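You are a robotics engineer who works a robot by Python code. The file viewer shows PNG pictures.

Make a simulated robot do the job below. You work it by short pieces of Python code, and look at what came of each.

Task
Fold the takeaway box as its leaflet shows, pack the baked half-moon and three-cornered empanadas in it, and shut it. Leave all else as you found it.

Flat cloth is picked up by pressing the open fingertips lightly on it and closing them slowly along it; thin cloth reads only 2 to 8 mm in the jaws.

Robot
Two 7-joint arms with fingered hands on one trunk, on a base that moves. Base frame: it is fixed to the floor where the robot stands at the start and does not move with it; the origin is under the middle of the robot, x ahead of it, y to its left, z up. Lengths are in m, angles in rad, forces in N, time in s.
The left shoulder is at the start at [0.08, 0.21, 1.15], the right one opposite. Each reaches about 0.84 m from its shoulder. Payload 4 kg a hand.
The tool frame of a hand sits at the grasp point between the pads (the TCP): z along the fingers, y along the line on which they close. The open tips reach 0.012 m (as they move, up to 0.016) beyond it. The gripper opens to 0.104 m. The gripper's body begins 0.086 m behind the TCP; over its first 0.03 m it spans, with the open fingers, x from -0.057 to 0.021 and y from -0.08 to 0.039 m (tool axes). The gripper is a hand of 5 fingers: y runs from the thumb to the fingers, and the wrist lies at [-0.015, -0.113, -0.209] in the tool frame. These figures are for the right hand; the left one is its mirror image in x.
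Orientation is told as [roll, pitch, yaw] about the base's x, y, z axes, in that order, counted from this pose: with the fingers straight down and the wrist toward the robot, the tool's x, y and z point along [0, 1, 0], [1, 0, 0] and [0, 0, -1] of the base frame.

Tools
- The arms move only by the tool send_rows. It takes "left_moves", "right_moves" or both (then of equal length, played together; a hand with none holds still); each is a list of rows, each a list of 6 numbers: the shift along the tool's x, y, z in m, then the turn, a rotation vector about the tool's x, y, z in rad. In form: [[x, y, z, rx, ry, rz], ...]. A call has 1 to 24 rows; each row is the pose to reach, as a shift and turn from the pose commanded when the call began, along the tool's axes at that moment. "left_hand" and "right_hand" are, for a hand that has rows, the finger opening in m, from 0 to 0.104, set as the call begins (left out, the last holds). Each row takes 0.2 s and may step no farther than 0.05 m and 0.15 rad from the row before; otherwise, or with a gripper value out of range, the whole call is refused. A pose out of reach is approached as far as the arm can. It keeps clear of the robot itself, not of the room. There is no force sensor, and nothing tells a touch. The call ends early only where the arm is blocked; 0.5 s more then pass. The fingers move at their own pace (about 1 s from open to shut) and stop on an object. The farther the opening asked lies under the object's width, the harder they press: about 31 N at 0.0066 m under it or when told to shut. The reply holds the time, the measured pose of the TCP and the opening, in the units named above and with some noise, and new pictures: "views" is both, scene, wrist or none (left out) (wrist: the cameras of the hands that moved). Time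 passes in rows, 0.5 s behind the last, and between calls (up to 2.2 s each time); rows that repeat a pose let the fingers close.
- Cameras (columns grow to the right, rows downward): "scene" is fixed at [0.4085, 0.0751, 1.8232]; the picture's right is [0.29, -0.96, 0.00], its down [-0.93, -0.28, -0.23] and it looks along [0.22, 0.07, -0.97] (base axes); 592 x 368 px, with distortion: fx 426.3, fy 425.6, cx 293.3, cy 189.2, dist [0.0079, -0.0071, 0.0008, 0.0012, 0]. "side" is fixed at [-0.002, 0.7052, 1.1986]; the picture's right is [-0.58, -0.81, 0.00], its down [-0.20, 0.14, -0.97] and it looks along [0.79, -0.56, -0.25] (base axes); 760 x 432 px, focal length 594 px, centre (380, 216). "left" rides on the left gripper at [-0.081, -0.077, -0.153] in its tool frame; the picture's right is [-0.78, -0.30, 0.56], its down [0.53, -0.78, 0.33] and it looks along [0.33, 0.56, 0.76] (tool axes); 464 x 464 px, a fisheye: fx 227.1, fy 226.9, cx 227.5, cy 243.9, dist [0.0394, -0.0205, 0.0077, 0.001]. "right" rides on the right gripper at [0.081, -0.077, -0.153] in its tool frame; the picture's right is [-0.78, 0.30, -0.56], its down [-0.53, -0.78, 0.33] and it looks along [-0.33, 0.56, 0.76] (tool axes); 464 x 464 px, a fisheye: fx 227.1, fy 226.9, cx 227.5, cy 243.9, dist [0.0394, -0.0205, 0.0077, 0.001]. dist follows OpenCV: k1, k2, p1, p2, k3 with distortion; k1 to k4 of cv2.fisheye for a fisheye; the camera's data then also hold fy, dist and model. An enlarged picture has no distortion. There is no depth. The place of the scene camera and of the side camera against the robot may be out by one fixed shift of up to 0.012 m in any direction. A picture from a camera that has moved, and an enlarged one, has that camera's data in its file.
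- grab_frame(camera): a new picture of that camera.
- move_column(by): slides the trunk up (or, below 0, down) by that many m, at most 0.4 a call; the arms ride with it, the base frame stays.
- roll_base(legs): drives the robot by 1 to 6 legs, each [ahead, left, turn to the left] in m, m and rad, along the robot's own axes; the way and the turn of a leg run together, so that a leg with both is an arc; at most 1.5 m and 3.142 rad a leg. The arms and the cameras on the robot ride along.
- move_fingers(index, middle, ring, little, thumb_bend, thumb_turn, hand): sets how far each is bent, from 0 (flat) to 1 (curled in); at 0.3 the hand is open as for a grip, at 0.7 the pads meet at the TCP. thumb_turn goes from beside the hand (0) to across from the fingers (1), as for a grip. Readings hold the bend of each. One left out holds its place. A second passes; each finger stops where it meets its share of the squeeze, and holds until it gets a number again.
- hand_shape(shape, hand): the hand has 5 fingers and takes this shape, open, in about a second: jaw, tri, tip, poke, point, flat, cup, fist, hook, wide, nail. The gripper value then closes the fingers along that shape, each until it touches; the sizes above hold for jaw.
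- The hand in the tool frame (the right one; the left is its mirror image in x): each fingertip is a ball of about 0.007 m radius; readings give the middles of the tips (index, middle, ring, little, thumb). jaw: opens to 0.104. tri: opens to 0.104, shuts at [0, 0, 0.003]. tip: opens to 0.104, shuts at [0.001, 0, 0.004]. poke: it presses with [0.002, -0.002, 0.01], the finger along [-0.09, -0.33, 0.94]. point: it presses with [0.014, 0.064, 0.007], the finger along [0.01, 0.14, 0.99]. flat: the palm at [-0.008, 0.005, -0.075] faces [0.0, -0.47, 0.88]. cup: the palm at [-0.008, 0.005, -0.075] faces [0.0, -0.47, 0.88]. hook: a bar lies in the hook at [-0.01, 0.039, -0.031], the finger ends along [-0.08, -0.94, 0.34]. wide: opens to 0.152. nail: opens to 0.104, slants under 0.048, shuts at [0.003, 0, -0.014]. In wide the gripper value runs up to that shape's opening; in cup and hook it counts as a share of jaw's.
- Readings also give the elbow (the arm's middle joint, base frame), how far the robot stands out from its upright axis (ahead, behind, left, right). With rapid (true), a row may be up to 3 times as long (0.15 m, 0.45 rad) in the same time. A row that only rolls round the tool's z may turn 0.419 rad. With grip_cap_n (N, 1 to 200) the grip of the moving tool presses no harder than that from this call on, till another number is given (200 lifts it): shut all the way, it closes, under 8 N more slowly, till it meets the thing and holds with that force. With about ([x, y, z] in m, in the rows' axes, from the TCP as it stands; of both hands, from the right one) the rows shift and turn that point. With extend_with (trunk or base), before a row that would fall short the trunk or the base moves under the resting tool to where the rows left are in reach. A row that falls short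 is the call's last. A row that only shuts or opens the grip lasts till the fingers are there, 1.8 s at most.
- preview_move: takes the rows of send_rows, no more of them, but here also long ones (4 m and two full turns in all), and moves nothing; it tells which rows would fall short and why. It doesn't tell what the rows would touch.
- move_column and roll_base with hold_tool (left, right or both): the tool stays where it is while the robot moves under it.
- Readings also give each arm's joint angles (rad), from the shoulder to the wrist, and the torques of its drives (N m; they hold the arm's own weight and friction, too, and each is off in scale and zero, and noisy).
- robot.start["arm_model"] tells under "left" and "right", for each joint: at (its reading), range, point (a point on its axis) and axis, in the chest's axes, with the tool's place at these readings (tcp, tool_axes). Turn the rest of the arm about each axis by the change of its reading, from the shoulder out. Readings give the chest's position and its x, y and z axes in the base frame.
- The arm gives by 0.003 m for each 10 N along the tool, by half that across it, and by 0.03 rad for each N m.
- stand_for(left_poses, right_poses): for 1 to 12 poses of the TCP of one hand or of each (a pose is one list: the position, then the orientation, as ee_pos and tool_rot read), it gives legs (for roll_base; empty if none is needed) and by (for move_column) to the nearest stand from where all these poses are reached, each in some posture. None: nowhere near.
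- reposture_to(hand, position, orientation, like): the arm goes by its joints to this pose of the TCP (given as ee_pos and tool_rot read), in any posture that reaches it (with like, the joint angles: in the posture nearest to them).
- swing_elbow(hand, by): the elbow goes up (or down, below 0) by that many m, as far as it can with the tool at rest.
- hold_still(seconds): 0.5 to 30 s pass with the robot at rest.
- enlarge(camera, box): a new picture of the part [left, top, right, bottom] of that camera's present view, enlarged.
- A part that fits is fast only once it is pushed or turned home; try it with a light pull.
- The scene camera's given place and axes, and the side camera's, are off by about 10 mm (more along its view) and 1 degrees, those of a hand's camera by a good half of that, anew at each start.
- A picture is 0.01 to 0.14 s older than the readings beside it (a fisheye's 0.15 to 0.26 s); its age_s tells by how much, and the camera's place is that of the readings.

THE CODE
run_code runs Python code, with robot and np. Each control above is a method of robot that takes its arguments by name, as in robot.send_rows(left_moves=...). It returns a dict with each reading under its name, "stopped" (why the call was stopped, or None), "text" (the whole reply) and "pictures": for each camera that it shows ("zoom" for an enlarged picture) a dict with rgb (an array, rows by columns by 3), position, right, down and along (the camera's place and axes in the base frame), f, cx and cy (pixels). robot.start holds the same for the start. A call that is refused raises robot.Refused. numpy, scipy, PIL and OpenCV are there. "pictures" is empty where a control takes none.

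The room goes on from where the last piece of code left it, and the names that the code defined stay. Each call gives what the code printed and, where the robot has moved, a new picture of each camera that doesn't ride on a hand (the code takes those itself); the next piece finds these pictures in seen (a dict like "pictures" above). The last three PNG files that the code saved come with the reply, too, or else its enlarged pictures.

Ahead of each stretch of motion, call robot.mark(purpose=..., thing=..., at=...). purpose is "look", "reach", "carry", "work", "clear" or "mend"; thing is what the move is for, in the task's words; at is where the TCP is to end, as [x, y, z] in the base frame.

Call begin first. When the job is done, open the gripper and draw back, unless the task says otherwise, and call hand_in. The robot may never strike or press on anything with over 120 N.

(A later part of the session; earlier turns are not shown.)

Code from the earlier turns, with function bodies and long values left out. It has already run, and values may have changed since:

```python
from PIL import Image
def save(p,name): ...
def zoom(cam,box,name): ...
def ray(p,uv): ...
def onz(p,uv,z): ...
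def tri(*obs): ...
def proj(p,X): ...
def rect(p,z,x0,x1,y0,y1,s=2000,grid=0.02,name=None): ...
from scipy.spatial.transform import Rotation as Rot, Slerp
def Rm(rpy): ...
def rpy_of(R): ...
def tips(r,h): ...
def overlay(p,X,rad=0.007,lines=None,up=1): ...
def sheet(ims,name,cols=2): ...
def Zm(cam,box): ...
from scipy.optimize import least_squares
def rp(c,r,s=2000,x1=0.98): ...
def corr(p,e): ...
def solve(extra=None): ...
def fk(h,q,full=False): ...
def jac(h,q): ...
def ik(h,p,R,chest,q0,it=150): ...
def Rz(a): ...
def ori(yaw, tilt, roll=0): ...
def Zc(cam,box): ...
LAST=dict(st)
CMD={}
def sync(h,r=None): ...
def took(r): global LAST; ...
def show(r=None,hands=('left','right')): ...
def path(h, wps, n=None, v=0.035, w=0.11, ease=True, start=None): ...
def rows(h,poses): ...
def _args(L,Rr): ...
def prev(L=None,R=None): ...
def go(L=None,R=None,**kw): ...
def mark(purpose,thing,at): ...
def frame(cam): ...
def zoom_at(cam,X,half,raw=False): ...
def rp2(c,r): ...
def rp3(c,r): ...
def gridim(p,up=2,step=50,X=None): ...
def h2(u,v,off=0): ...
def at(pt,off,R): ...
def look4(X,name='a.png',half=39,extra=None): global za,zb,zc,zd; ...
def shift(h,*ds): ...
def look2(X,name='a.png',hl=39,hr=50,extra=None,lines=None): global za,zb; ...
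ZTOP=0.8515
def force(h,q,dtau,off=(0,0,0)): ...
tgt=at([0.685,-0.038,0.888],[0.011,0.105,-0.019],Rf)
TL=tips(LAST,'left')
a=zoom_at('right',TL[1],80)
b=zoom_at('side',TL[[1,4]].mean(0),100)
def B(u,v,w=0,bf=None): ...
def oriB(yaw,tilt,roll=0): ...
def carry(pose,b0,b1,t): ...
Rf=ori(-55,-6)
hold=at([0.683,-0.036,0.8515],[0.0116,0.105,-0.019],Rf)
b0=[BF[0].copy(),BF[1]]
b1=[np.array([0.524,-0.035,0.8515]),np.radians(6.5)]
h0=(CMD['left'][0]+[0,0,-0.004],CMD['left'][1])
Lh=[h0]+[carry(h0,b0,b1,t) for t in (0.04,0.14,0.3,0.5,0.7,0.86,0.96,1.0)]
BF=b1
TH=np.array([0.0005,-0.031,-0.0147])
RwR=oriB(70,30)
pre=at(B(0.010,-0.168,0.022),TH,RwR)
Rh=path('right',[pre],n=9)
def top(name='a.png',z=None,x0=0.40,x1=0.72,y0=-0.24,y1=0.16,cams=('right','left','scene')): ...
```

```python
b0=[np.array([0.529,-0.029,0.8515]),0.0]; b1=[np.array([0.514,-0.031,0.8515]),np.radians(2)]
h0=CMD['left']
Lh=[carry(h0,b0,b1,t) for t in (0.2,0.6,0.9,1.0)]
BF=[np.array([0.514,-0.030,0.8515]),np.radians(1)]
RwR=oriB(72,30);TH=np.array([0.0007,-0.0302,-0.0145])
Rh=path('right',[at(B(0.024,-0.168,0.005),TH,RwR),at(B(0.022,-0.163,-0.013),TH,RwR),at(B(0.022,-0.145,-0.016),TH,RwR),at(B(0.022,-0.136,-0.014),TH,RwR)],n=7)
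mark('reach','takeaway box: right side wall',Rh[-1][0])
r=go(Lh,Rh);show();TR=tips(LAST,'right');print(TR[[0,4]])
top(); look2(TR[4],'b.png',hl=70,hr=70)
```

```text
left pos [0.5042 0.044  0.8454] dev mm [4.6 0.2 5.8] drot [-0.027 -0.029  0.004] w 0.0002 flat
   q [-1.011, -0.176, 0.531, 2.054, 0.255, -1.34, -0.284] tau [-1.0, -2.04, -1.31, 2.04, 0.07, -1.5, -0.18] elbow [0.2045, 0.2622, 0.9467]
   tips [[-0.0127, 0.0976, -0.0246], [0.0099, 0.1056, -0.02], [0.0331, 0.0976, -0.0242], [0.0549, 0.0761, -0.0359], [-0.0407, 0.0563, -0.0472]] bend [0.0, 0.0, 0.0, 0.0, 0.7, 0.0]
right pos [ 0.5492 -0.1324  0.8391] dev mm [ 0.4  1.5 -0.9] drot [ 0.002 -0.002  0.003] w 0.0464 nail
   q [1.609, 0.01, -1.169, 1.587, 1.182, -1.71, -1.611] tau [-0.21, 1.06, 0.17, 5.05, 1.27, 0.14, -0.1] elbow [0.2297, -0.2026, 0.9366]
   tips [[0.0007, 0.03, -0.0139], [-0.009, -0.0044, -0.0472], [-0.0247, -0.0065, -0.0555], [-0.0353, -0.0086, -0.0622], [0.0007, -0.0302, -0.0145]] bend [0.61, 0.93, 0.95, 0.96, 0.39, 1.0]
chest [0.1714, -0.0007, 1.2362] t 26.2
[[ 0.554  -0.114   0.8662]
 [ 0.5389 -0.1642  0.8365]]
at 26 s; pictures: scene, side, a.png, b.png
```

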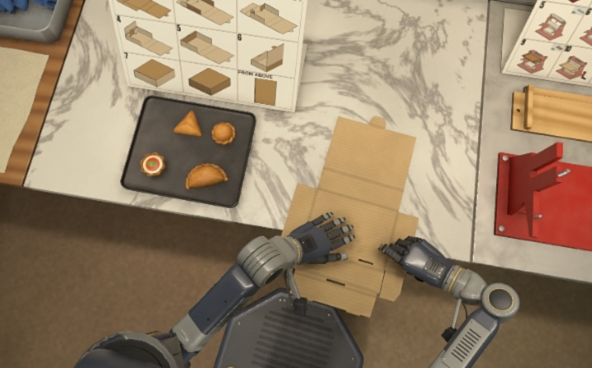

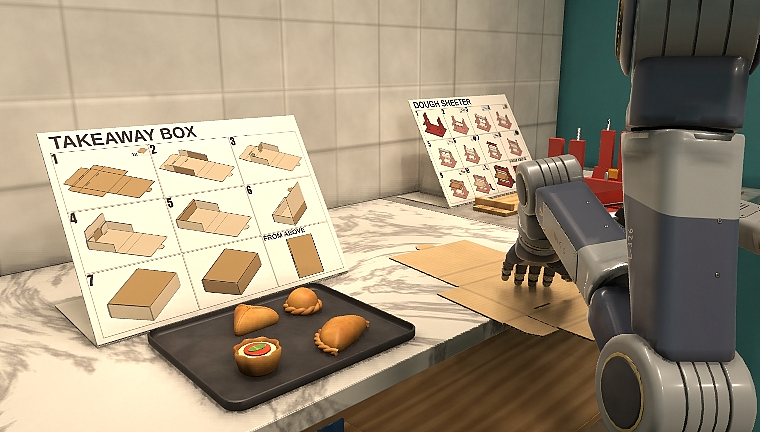

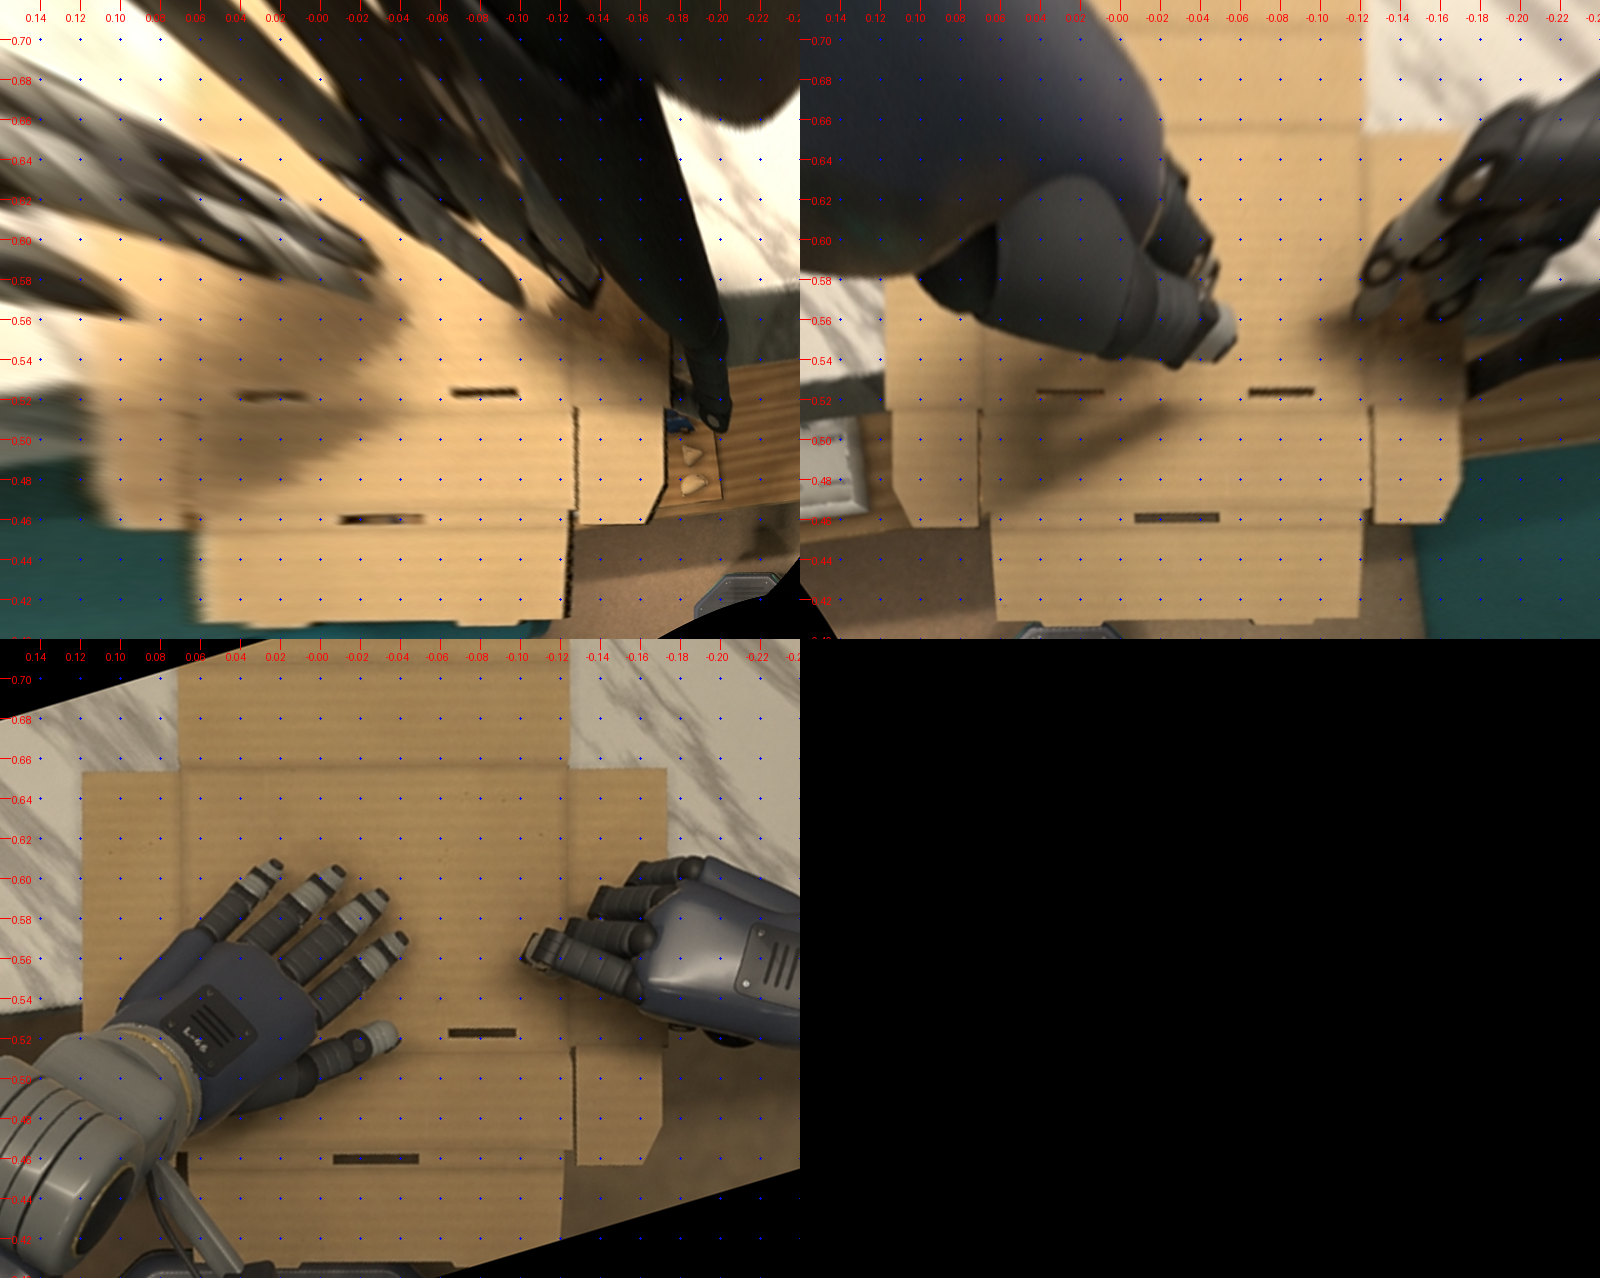

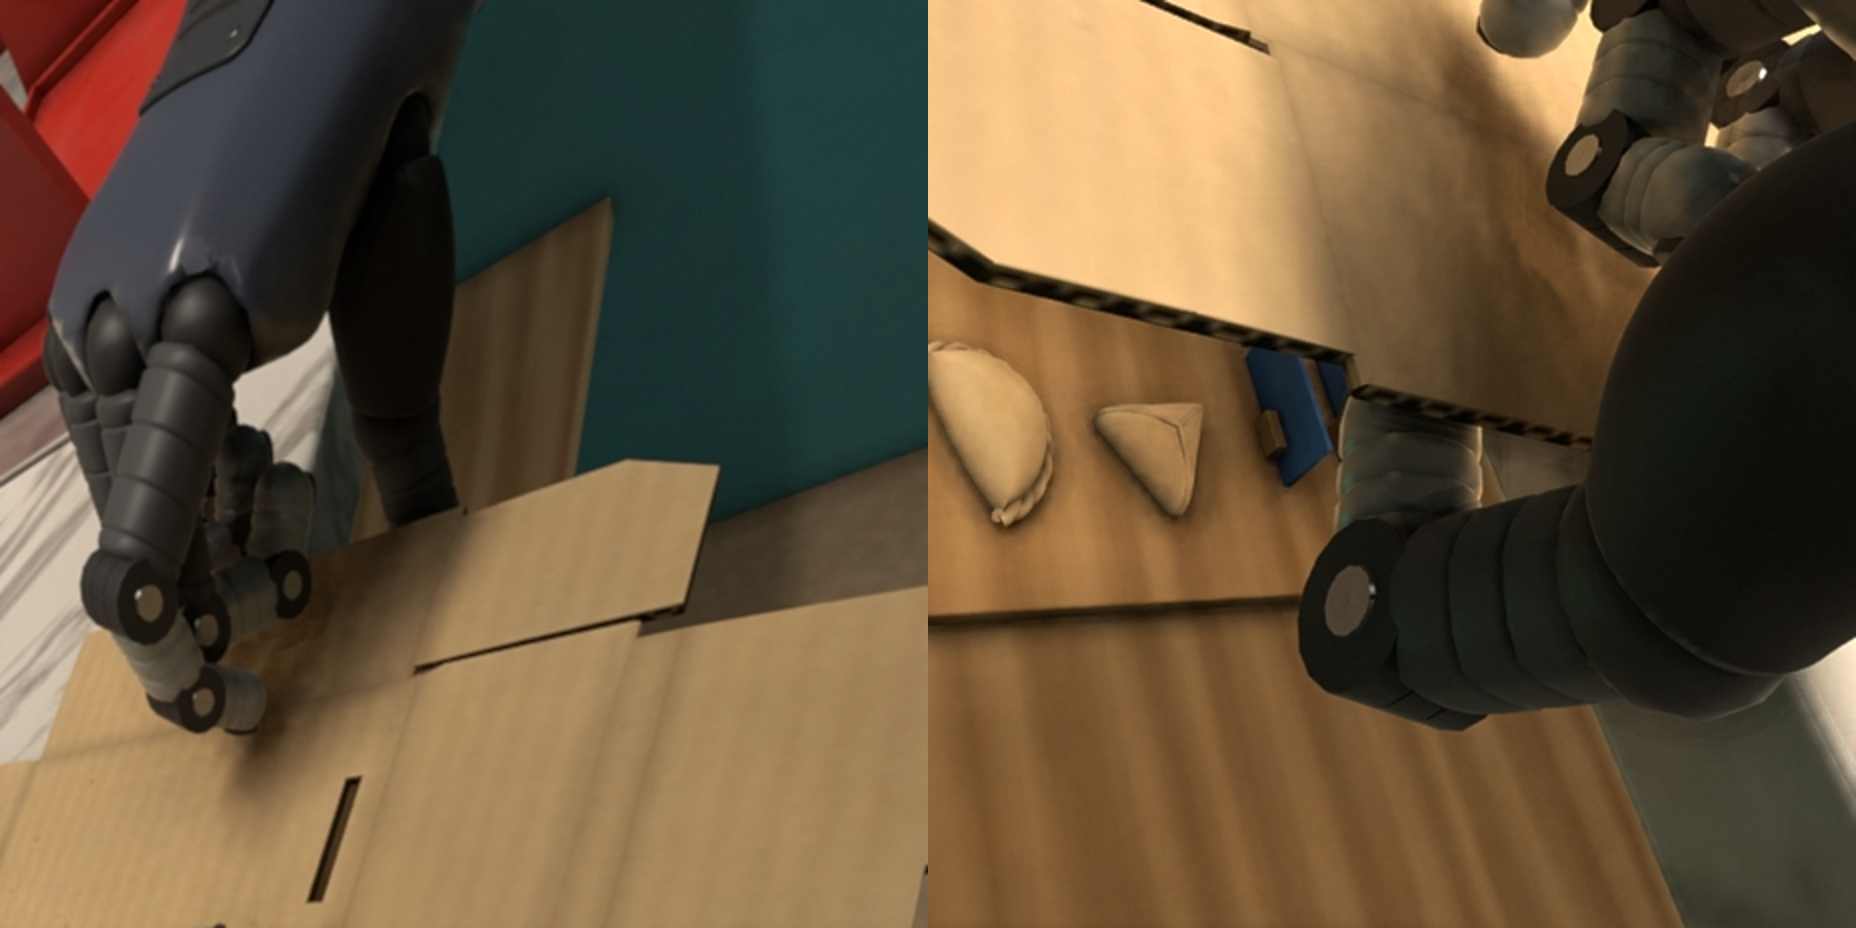

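```python
BF=[np.array([0.5145,-0.0275,0.8515]),np.radians(0.3)]
def wallpt(s,th,u,r=0.038,n=0.0112):
    t=np.radians(th); return B(u,s*(0.096+r*np.cos(t)+n*np.sin(t)),r*np.sin(t)-n*np.cos(t))
Rh=[at(wallpt(-1,th,0.024),TH,RwR) for th in (5,18,34,52,70,86,99,107,110,104,88,72)]
mark('work','takeaway box: right side wall',Rh[-1][0])
r=go(None,Rh);show();TR=tips(LAST,'right');print(TR[[0,4]])
look2(B(0.0,-0.1,0.02),'b.png',hl=90,hr=100)
```

```text
left pos [0.5029 0.0448 0.8441] dev mm [3.3 1.  4.5] drot [-0.029 -0.033  0.006] w 0.0002 flat
   q [-1.009, -0.183, 0.531, 2.059, 0.258, -1.335, -0.284] tau [-1.08, 0.29, -0.96, 1.75, 0.04, -0.82, -0.14] elbow [0.2019, 0.2654, 0.9445]
   tips [[-0.0127, 0.0976, -0.0246], [0.0113, 0.1056, -0.0192], [0.0331, 0.0976, -0.0242], [0.0549, 0.0761, -0.0359], [-0.0407, 0.0563, -0.0472]] bend [0.0, 0.01, 0.0, 0.0, 0.7, 0.0]
right pos [ 0.5488 -0.1127  0.8875] dev mm [-0.8  1.3  0.8] drot [ 0.006 -0.004  0.004] w 0.0459 nail
   q [1.532, 0.019, -1.162, 1.745, 1.208, -1.705, -1.431] tau [-0.42, 0.0, 0.04, 5.2, 1.14, 0.41, -0.08] elbow [0.2301, -0.2072, 0.9364]
   tips [[0.0007, 0.03, -0.0139], [-0.009, -0.0044, -0.0472], [-0.0247, -0.0065, -0.0555], [-0.0353, -0.0086, -0.0622], [0.0015, -0.0306, -0.0147]] bend [0.61, 0.93, 0.95, 0.96, 0.4, 1.0]
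chest [0.1703, 0.0005, 1.2365] t 29.1
[[ 0.5535 -0.0944  0.9147]
 [ 0.5376 -0.1447  0.8847]]
at 29 s; pictures: scene, side, b.png
```

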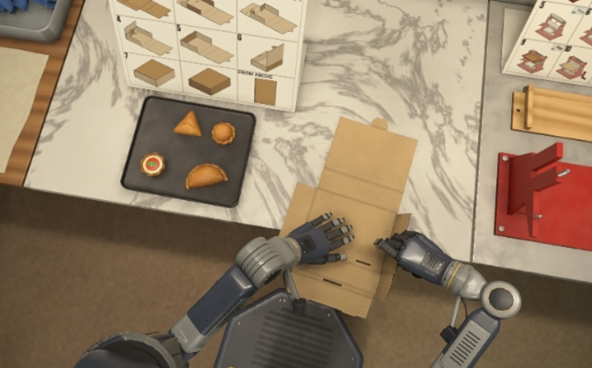

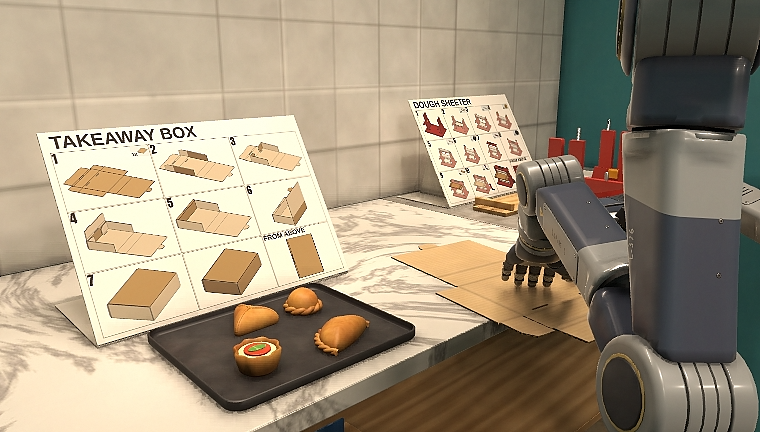

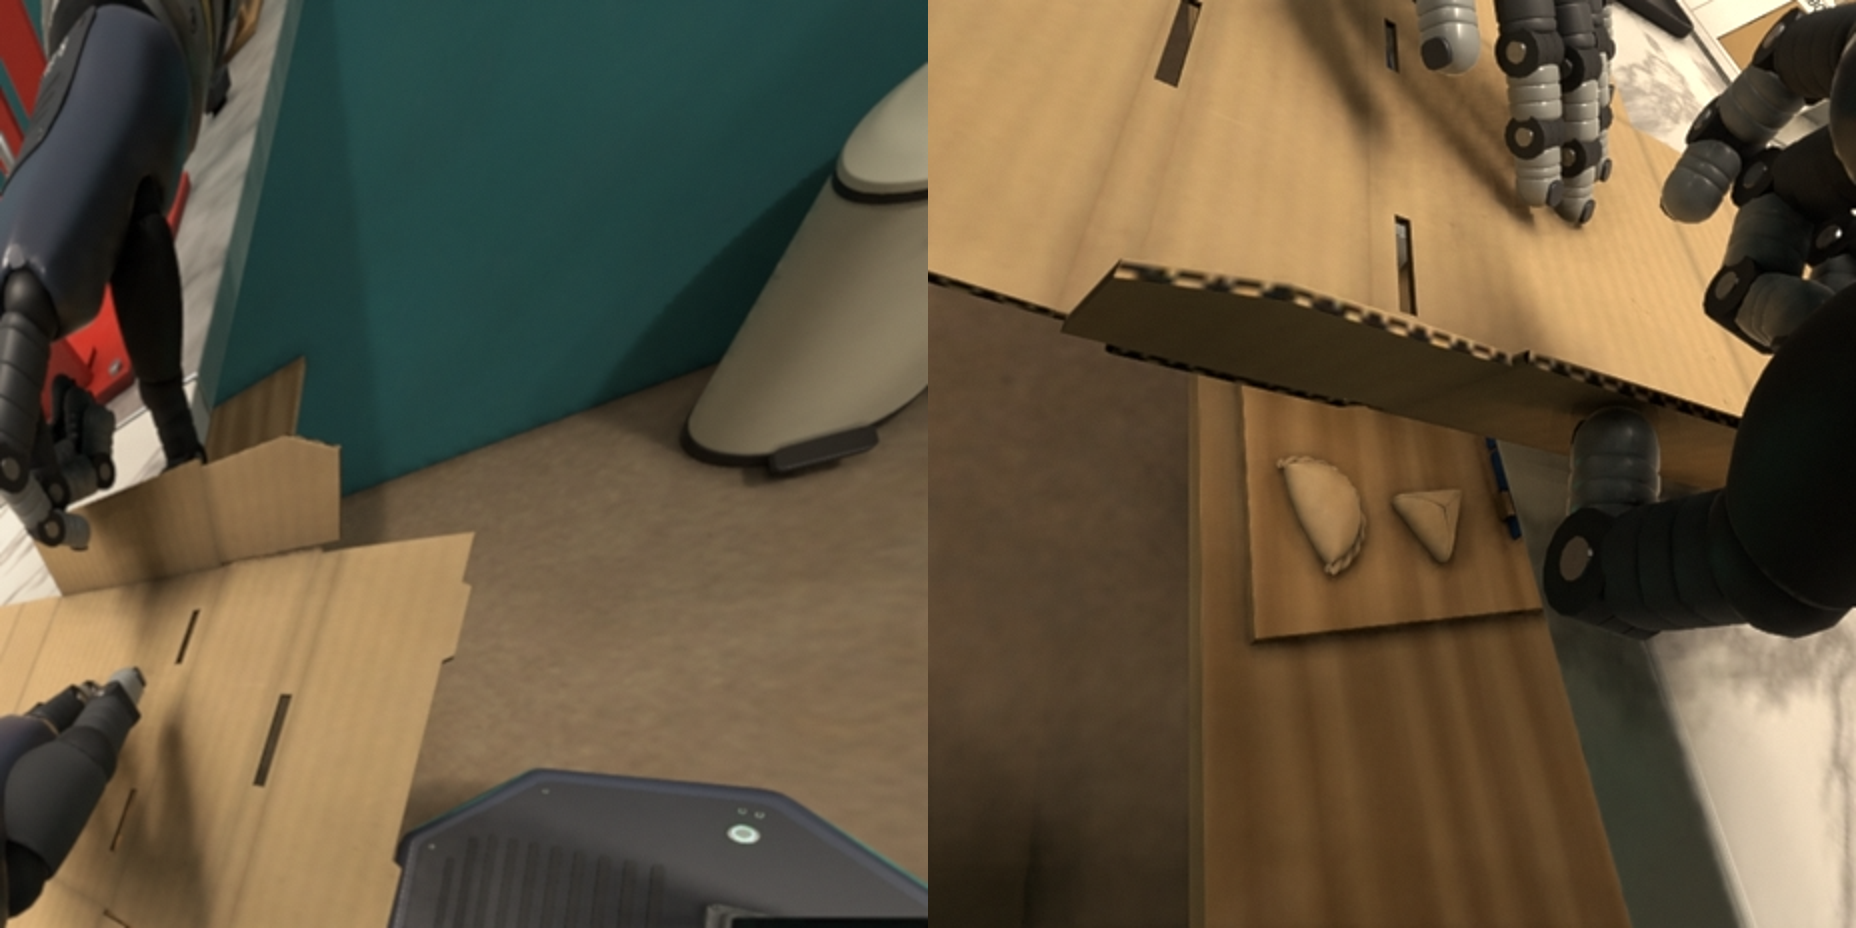

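```python
ANG=dict(wR=72,wL=0,eR=0,eL=0,f1=0,f2=0,f3=0,b1=0,b2=0,b3=0)
def hinge(X,p,ax,deg):
    return (np.array(X,float)-p)@Rot.from_rotvec(np.array(ax,float)*np.radians(deg)).as_matrix().T+p
def place(panel,X,A=None,bf=None):
    A=A or ANG;bf=bf or BF;X=np.atleast_2d(np.array(X,float))
    if X.shape[1]==2: X=np.c_[X,np.zeros(len(X))]
    chain={'base':[],'wR':['wR'],'wL':['wL'],'eR':['eR','wR'],'eL':['eL','wL'],'f1':['f1'],'f2':['f2','f1'],'f3':['f3','f2','f1'],'b1':['b1'],'b2':['b2','b1'],'b3':['b3','b2','b1']}[panel]
    hz=-0.0015
    H={'wR':([0,-0.097,hz],[-1,0,0]),'wL':([0,0.097,hz],[1,0,0]),'eR':([0.002,0,hz],[0,1,0]),'eL':([0.002,0,hz],[0,1,0]),'f1':([-0.0008,0,hz],[0,1,0]),'f2':([-0.0495,0,hz],[0,1,0]),'f3':([-0.059,0,hz],[0,1,0]),'b1':([0.1415,0,hz],[0,-1,0]),'b2':([0.1925,0,hz],[0,-1,0]),'b3':([0.331,0,hz],[0,-1,0])}
    for c in chain: X=hinge(X,np.array(H[c][0]),H[c][1],A[c])
    return bf[0]+X@Rz(bf[1]).T
def rc(u0,u1,v0,v1): return [(u0,v0),(u1,v0),(u1,v1),(u0,v1),(u0,v0)]
OUT=[('base',rc(0,0.1415,-0.097,0.097)),('base',rc(0.0065,0.0115,0.0365,0.0705)),('base',rc(0.0065,0.0115,-0.0365,-0.0705)),
 ('f1',rc(0,-0.0495,-0.0975,0.0975)),('f2',rc(-0.0495,-0.059,-0.094,0.094)),('f2',rc(-0.052,-0.057,-0.0213,0.0213)),
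 ('f3',[(-0.059,0.094),(-0.105,0.0915),(-0.105,0.069),(-0.108,0.067),(-0.108,0.039),(-0.105,0.037),(-0.105,-0.037),(-0.108,-0.039),(-0.108,-0.067),(-0.105,-0.069),(-0.105,-0.0915),(-0.059,-0.094)]),
 ('b1',rc(0.1415,0.1925,-0.098,0.098)),('b2',rc(0.1925,0.331,-0.098,0.098)),('b3',[(0.331,0.02),(0.342,0.02),(0.356,0.012),(0.356,-0.012),(0.342,-0.02),(0.331,-0.02)])]
for s,n in ((1,'L'),(-1,'R')):
    OUT+=[('w'+n,rc(0.002,0.140,s*0.097,s*0.146)),('e'+n,[(0.002,s*0.1005),(-0.057,s*0.1005),(-0.057,s*0.1337),(-0.038,s*0.143),(0.002,s*0.143)])]
def wire():
    Ls=[]
    for pn,pl_ in OUT:
        X=place(pn,pl_); Ls.append(np.concatenate([np.linspace(X[i],X[i+1],6) for i in range(len(X)-1)]))
    return Ls
def fit(obs,free,pose=True):
    # obs: (pic,uv,panel,(u,v[,w]))
    global BF
    def un(v):
        A=dict(ANG);A.update(dict(zip(free,v[3:])));return A,([np.array([v[0],v[1],BF[0][2]]),v[2]] if pose else BF)
    def res(v):
        A,bf=un(v);o_=[]
        for p,uv,pn,q in obs:
            o,d=ray(p,uv);o_+=list(np.cross(d,place(pn,[q],A,bf)[0]-o)*1e3)
        return np.r_[o_,(v[:3]-v0[:3])*1,(v[3:]-v0[3:])*0.002]
    v0=np.r_[BF[0][:2],BF[1],[ANG[k] for k in free]]
    s=least_squares(res,v0);A,BF=un(s.x);ANG.update(A)
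    print('BF',BF[0],round(np.degrees(BF[1]),2),{k:round(ANG[k],1) for k in free},'res mm',np.linalg.norm(s.fun[:3*len(obs)].reshape(-1,3),axis=1).round(1))
def views(X,name='a.png',hl=110,hr=110,hs=70,hd=90,w=True):
    global VL,VR,VS,VD
    VL=zoom_at('left',X,hl);VR=zoom_at('right',X,hr);VS=zoom_at('scene',X,hs);VD=zoom_at('side',X,hd)
    redraw(name,w)
def redraw(name='a.png',w=True):
    W=wire() if w else None
    ims=[overlay(VL,None,lines=W,up=2),overlay(VR,None,lines=W,up=2),overlay(VS,None,lines=W,up=1),overlay(VD,None,lines=W,up=1)]
    S=Image.new('RGB',(1856,928+432))
    for i,xy in zip(ims,((0,0),(928,0),(0,928),(928,928))): S.paste(i,xy)
    S.save(name)
def px(u,v):
    if v<928: return (VL,((u+.5)/2-.5,(v+.5)/2-.5)) if u<928 else (VR,((u-928+.5)/2-.5,(v+.5)/2-.5))
    return (VS,(u,v-928)) if u<928 else (VD,(u-928,v-928))
views(B(0.03,-0.07,0.02),hs=100,w=False)
```

```text
at 29 s; pictures: a.png
```

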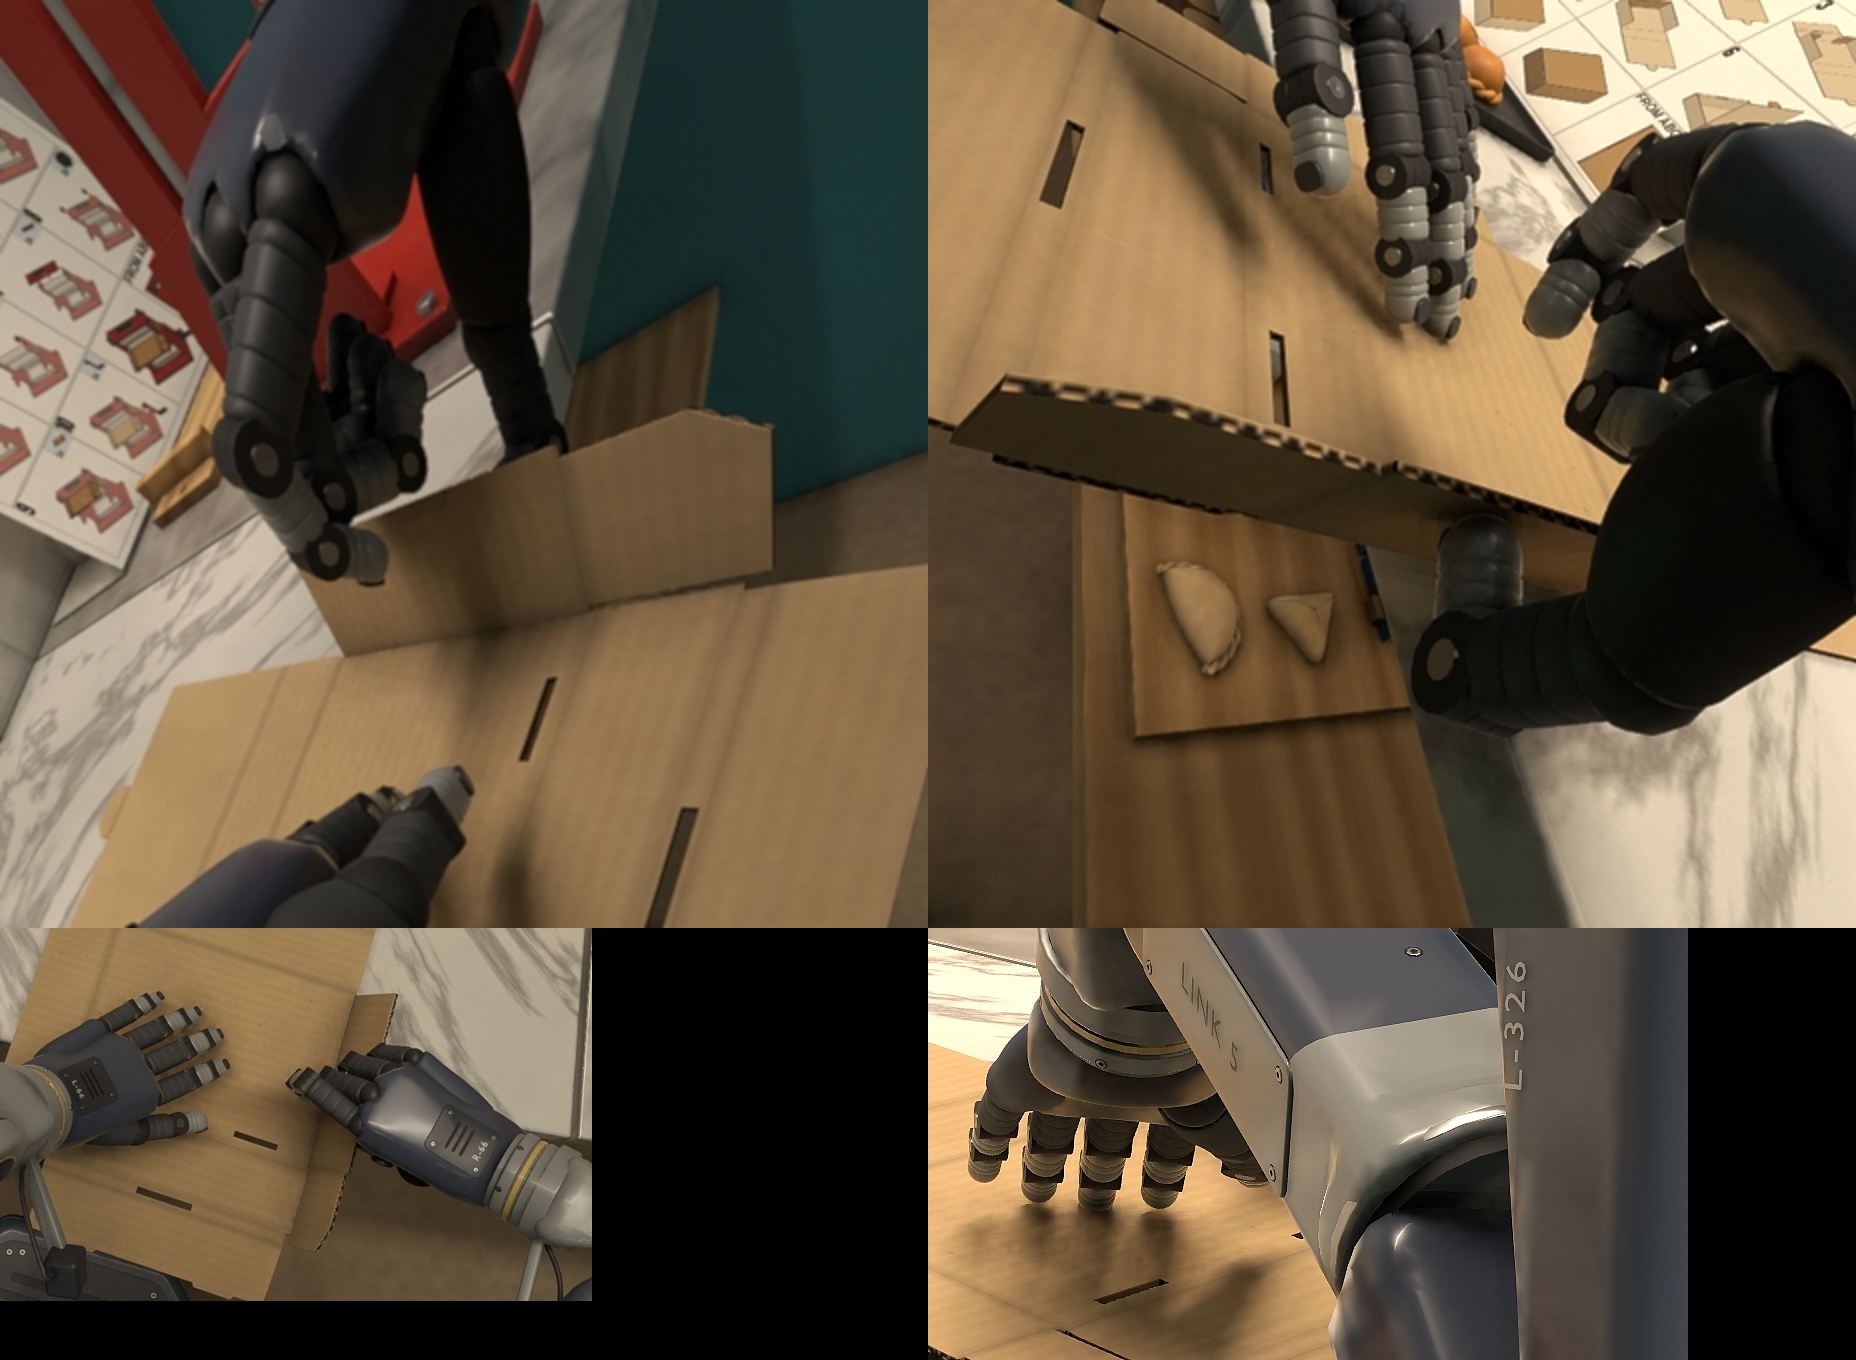

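```python
def O(u,v,pn,q): return (*px(u,v),pn,q)
fit([O(256,1141,'base',(0.009,-0.0535)),O(164,1198,'f2',(-0.0545,0)),O(538,719,'base',(0.009,-0.0535)),O(345,655,'base',(0.140,-0.0955)),O(357,995,'base',(0.140,-0.0955)),
 O(395,995,'wR',(0.140,-0.146)),O(556,446,'wR',(0.002,-0.146)),O(770,428,'eR',(-0.057,-0.1337)),O(771,568,'eR',(-0.057,-0.1005)),O(1005,374,'eR',(-0.057,-0.1337)),O(1394,461,'wR',(0.002,-0.146)),O(1062,164,'f2',(-0.0545,0)),O(175,687,'b2',(0.331,-0.098))],['wR','eR'])
redraw()
```

```text
BF [ 0.5118 -0.0219  0.8515] -1.46 {'wR': np.float64(64.5), 'eR': np.float64(0.1)} res mm [1.  0.9 2.2 2.  3.1 0.7 2.3 2.3 1.5 0.8 0.4 3.2 4.5]
at 29 s; pictures: a.png
```

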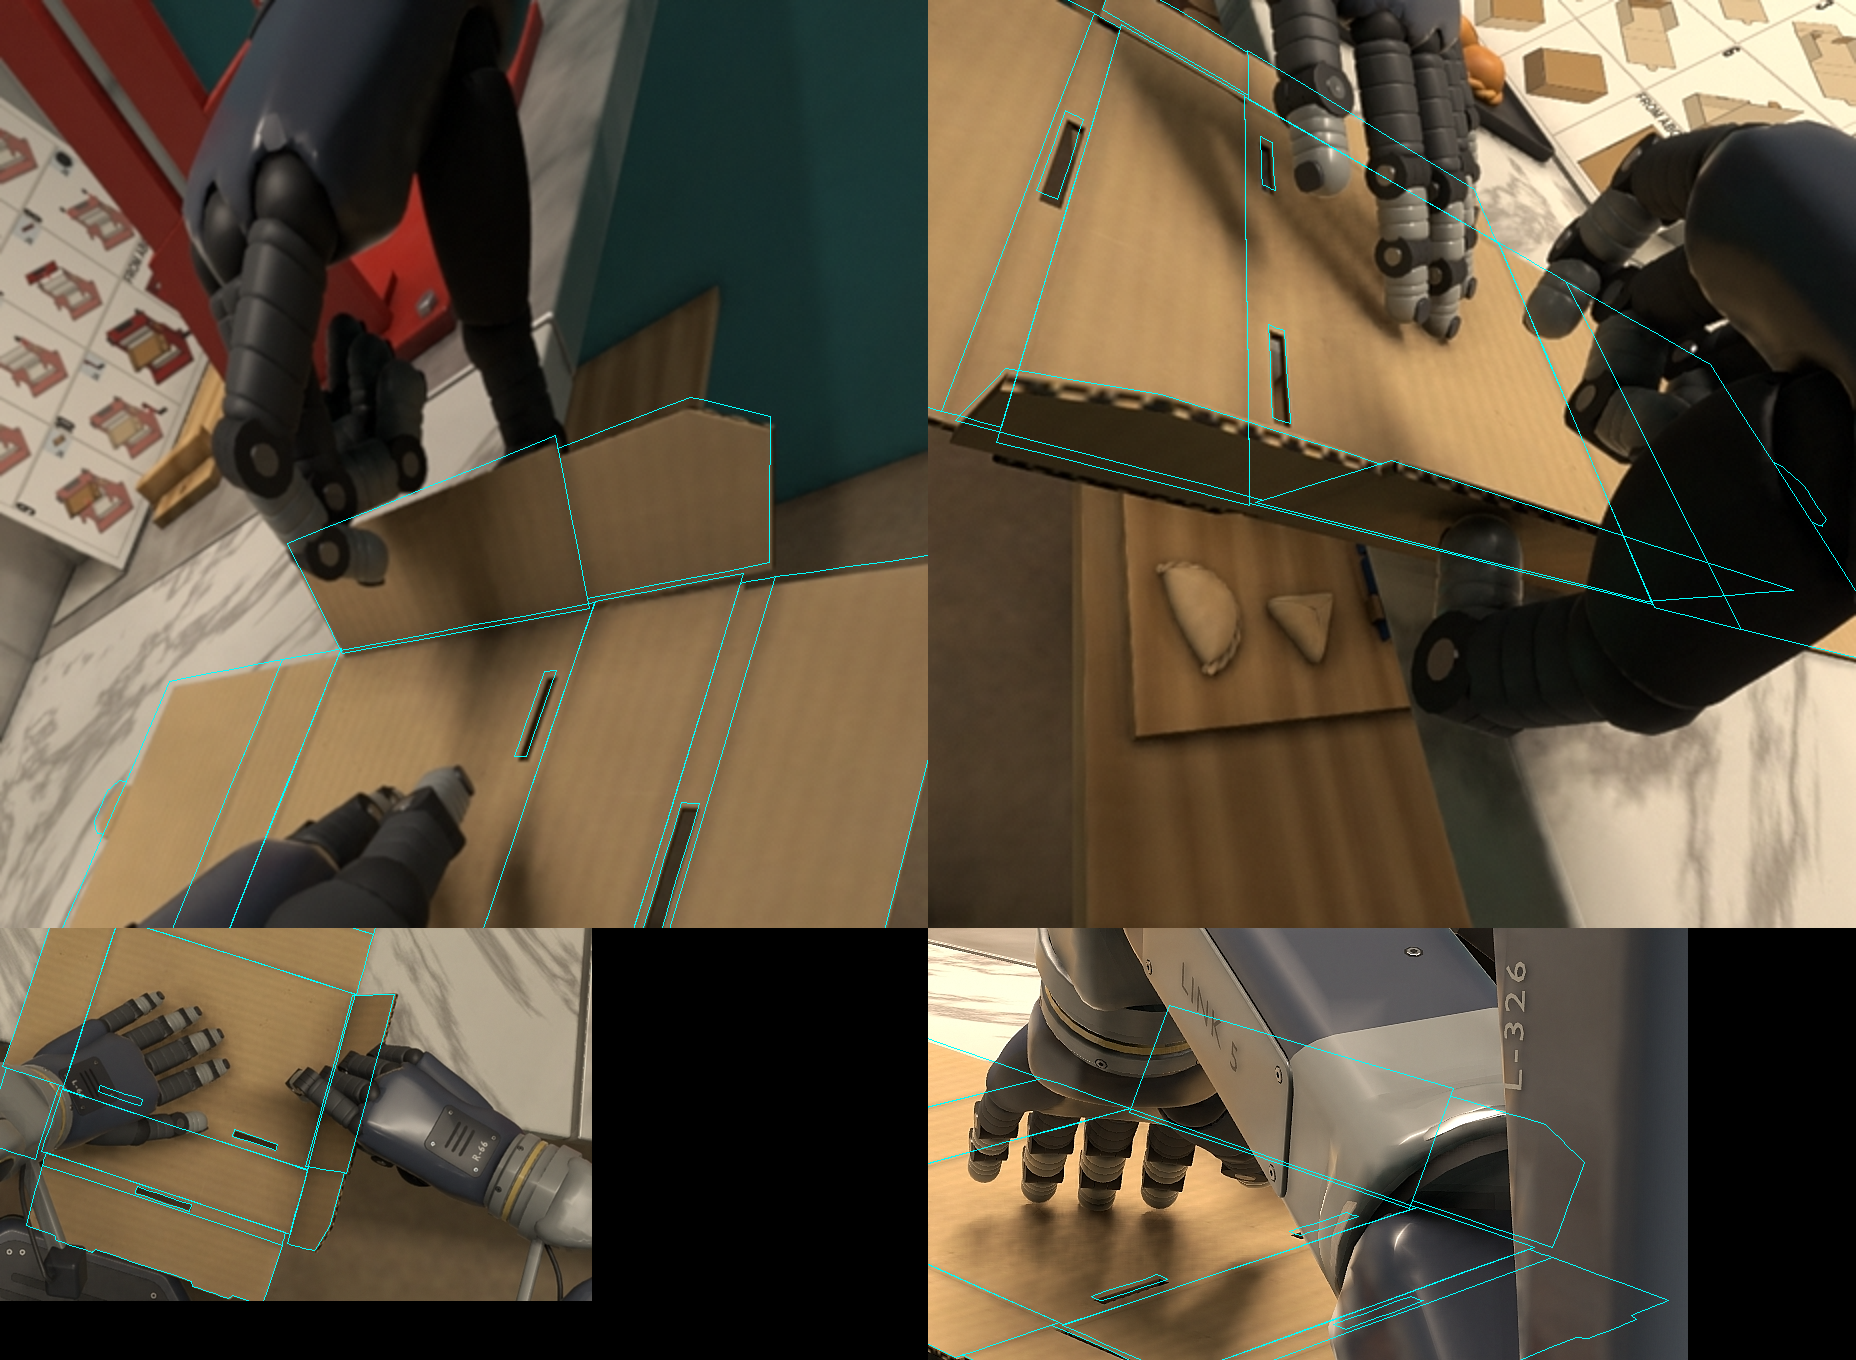

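```python
Rh=[at(wallpt(-1,th,0.028),TH,RwR) for th in (54,42,34)]
mark('work','takeaway box: right side wall',Rh[-1][0])
r=go(None,Rh);show(hands=['right'])
views(B(0.03,-0.07,0.02),hs=100,w=True)
```

```text
right pos [ 0.5467 -0.1225  0.8666] dev mm [-0.1  2.1  0.6] drot [ 0.003 -0.001  0.006] w 0.047 nail
   q [1.553, -0.007, -1.126, 1.684, 1.178, -1.733, -1.522] tau [-0.31, 0.71, 0.06, 5.18, 1.22, 0.28, -0.07] elbow [0.2321, -0.1986, 0.9375]
   tips [[0.0007, 0.03, -0.0139], [-0.009, -0.0044, -0.0472], [-0.0247, -0.0065, -0.0555], [-0.0353, -0.0086, -0.0622], [0.0002, -0.0313, -0.0144]] bend [0.61, 0.93, 0.95, 0.96, 0.39, 1.0]
chest [0.1703, 0.0009, 1.2366] t 30.2
at 30 s; pictures: scene, side, a.png
```

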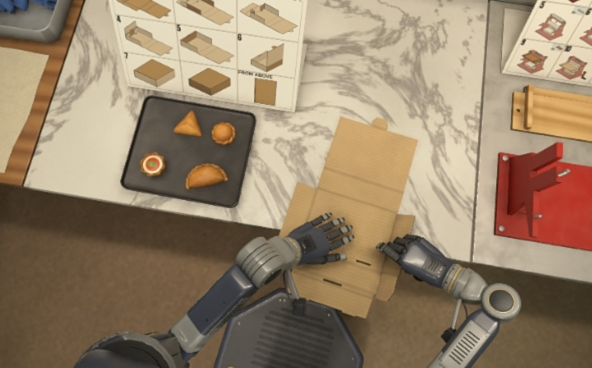

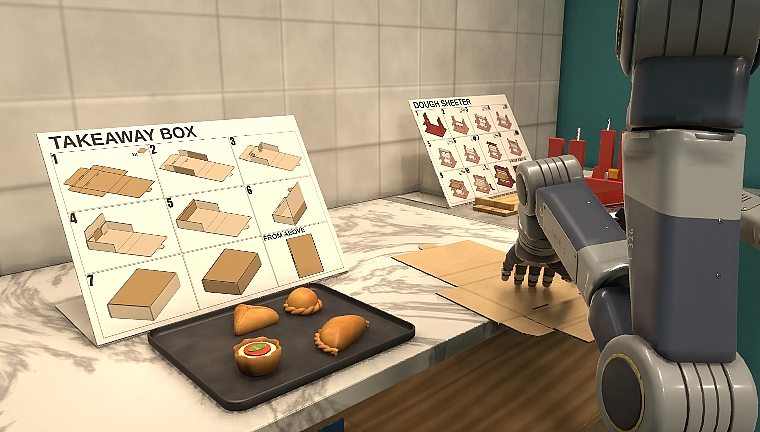

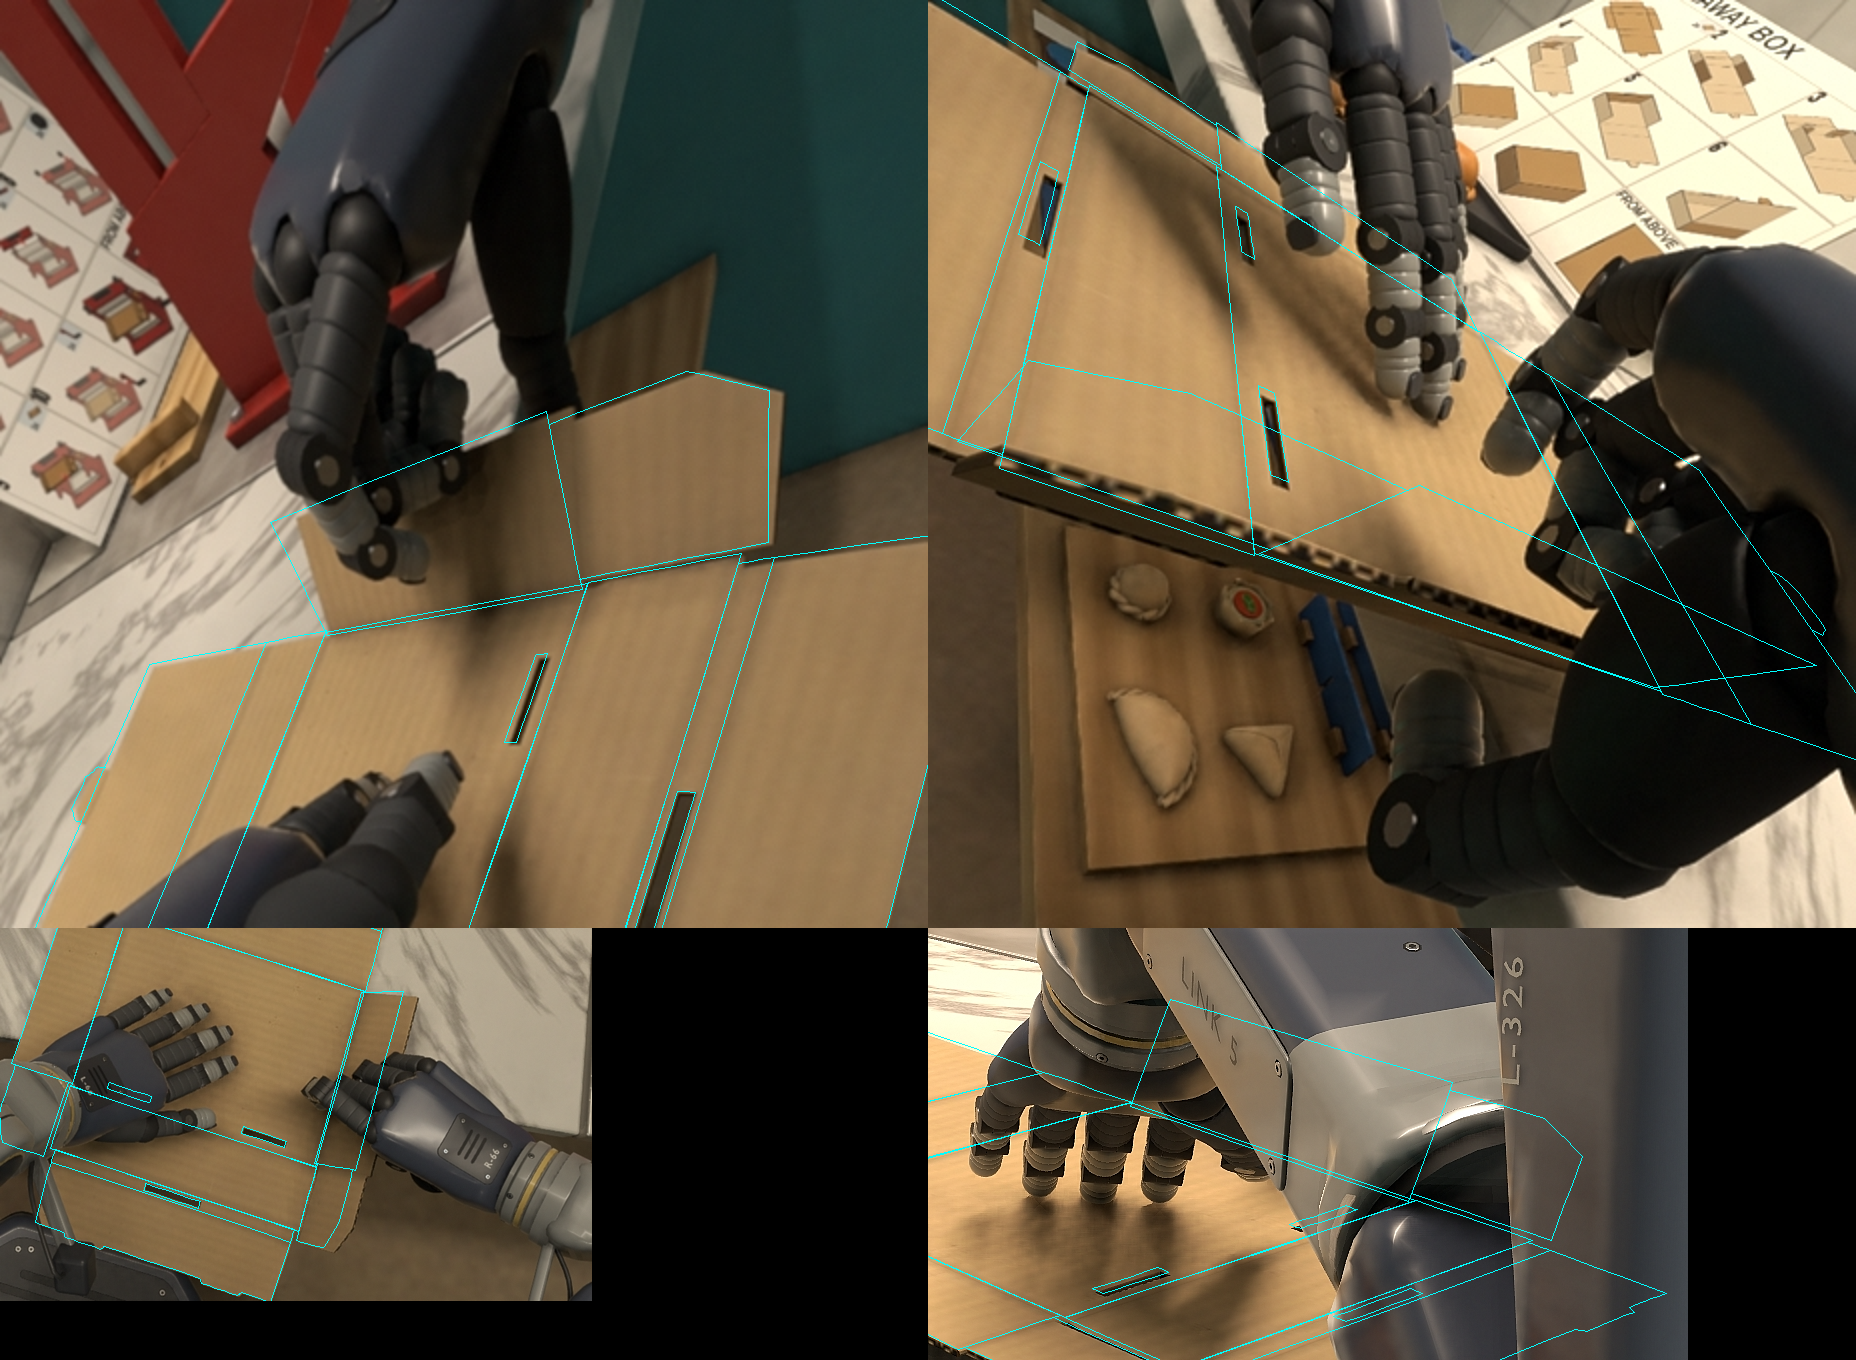

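```python
fit([O(415,996,'wR',(0.140,-0.146)),O(783,393,'eR',(-0.057,-0.1337)),O(990,445,'eR',(-0.057,-0.1337)),O(331,1251,'eR',(-0.057,-0.1337))],['wR','eR'],pose=False)
TR=tips(LAST,'right');print((TR-BF[0])@Rz(BF[1]))
r=robot.hold_still(seconds=0.5);took(r)
a=zoom_at('right',TR[4]+[0,0.01,0.02],60);b=zoom_at('left',TR[1],50)
sheet([overlay(a,None,lines=wire(),up=2),overlay(b,None,lines=wire(),up=2)],'a.png')
```

```text
BF [ 0.5118 -0.0219  0.8515] -1.46 {'wR': np.float64(50.4), 'eR': np.float64(-2.0)} res mm [0.7 1.9 1.3 2.4]
[[ 0.0418 -0.0812  0.0422]
 [ 0.0389 -0.1286  0.0537]
 [ 0.0525 -0.1385  0.0598]
 [ 0.0614 -0.1463  0.0645]
 [ 0.0283 -0.1327  0.0118]]
at 31 s; pictures: scene, side, a.png
```

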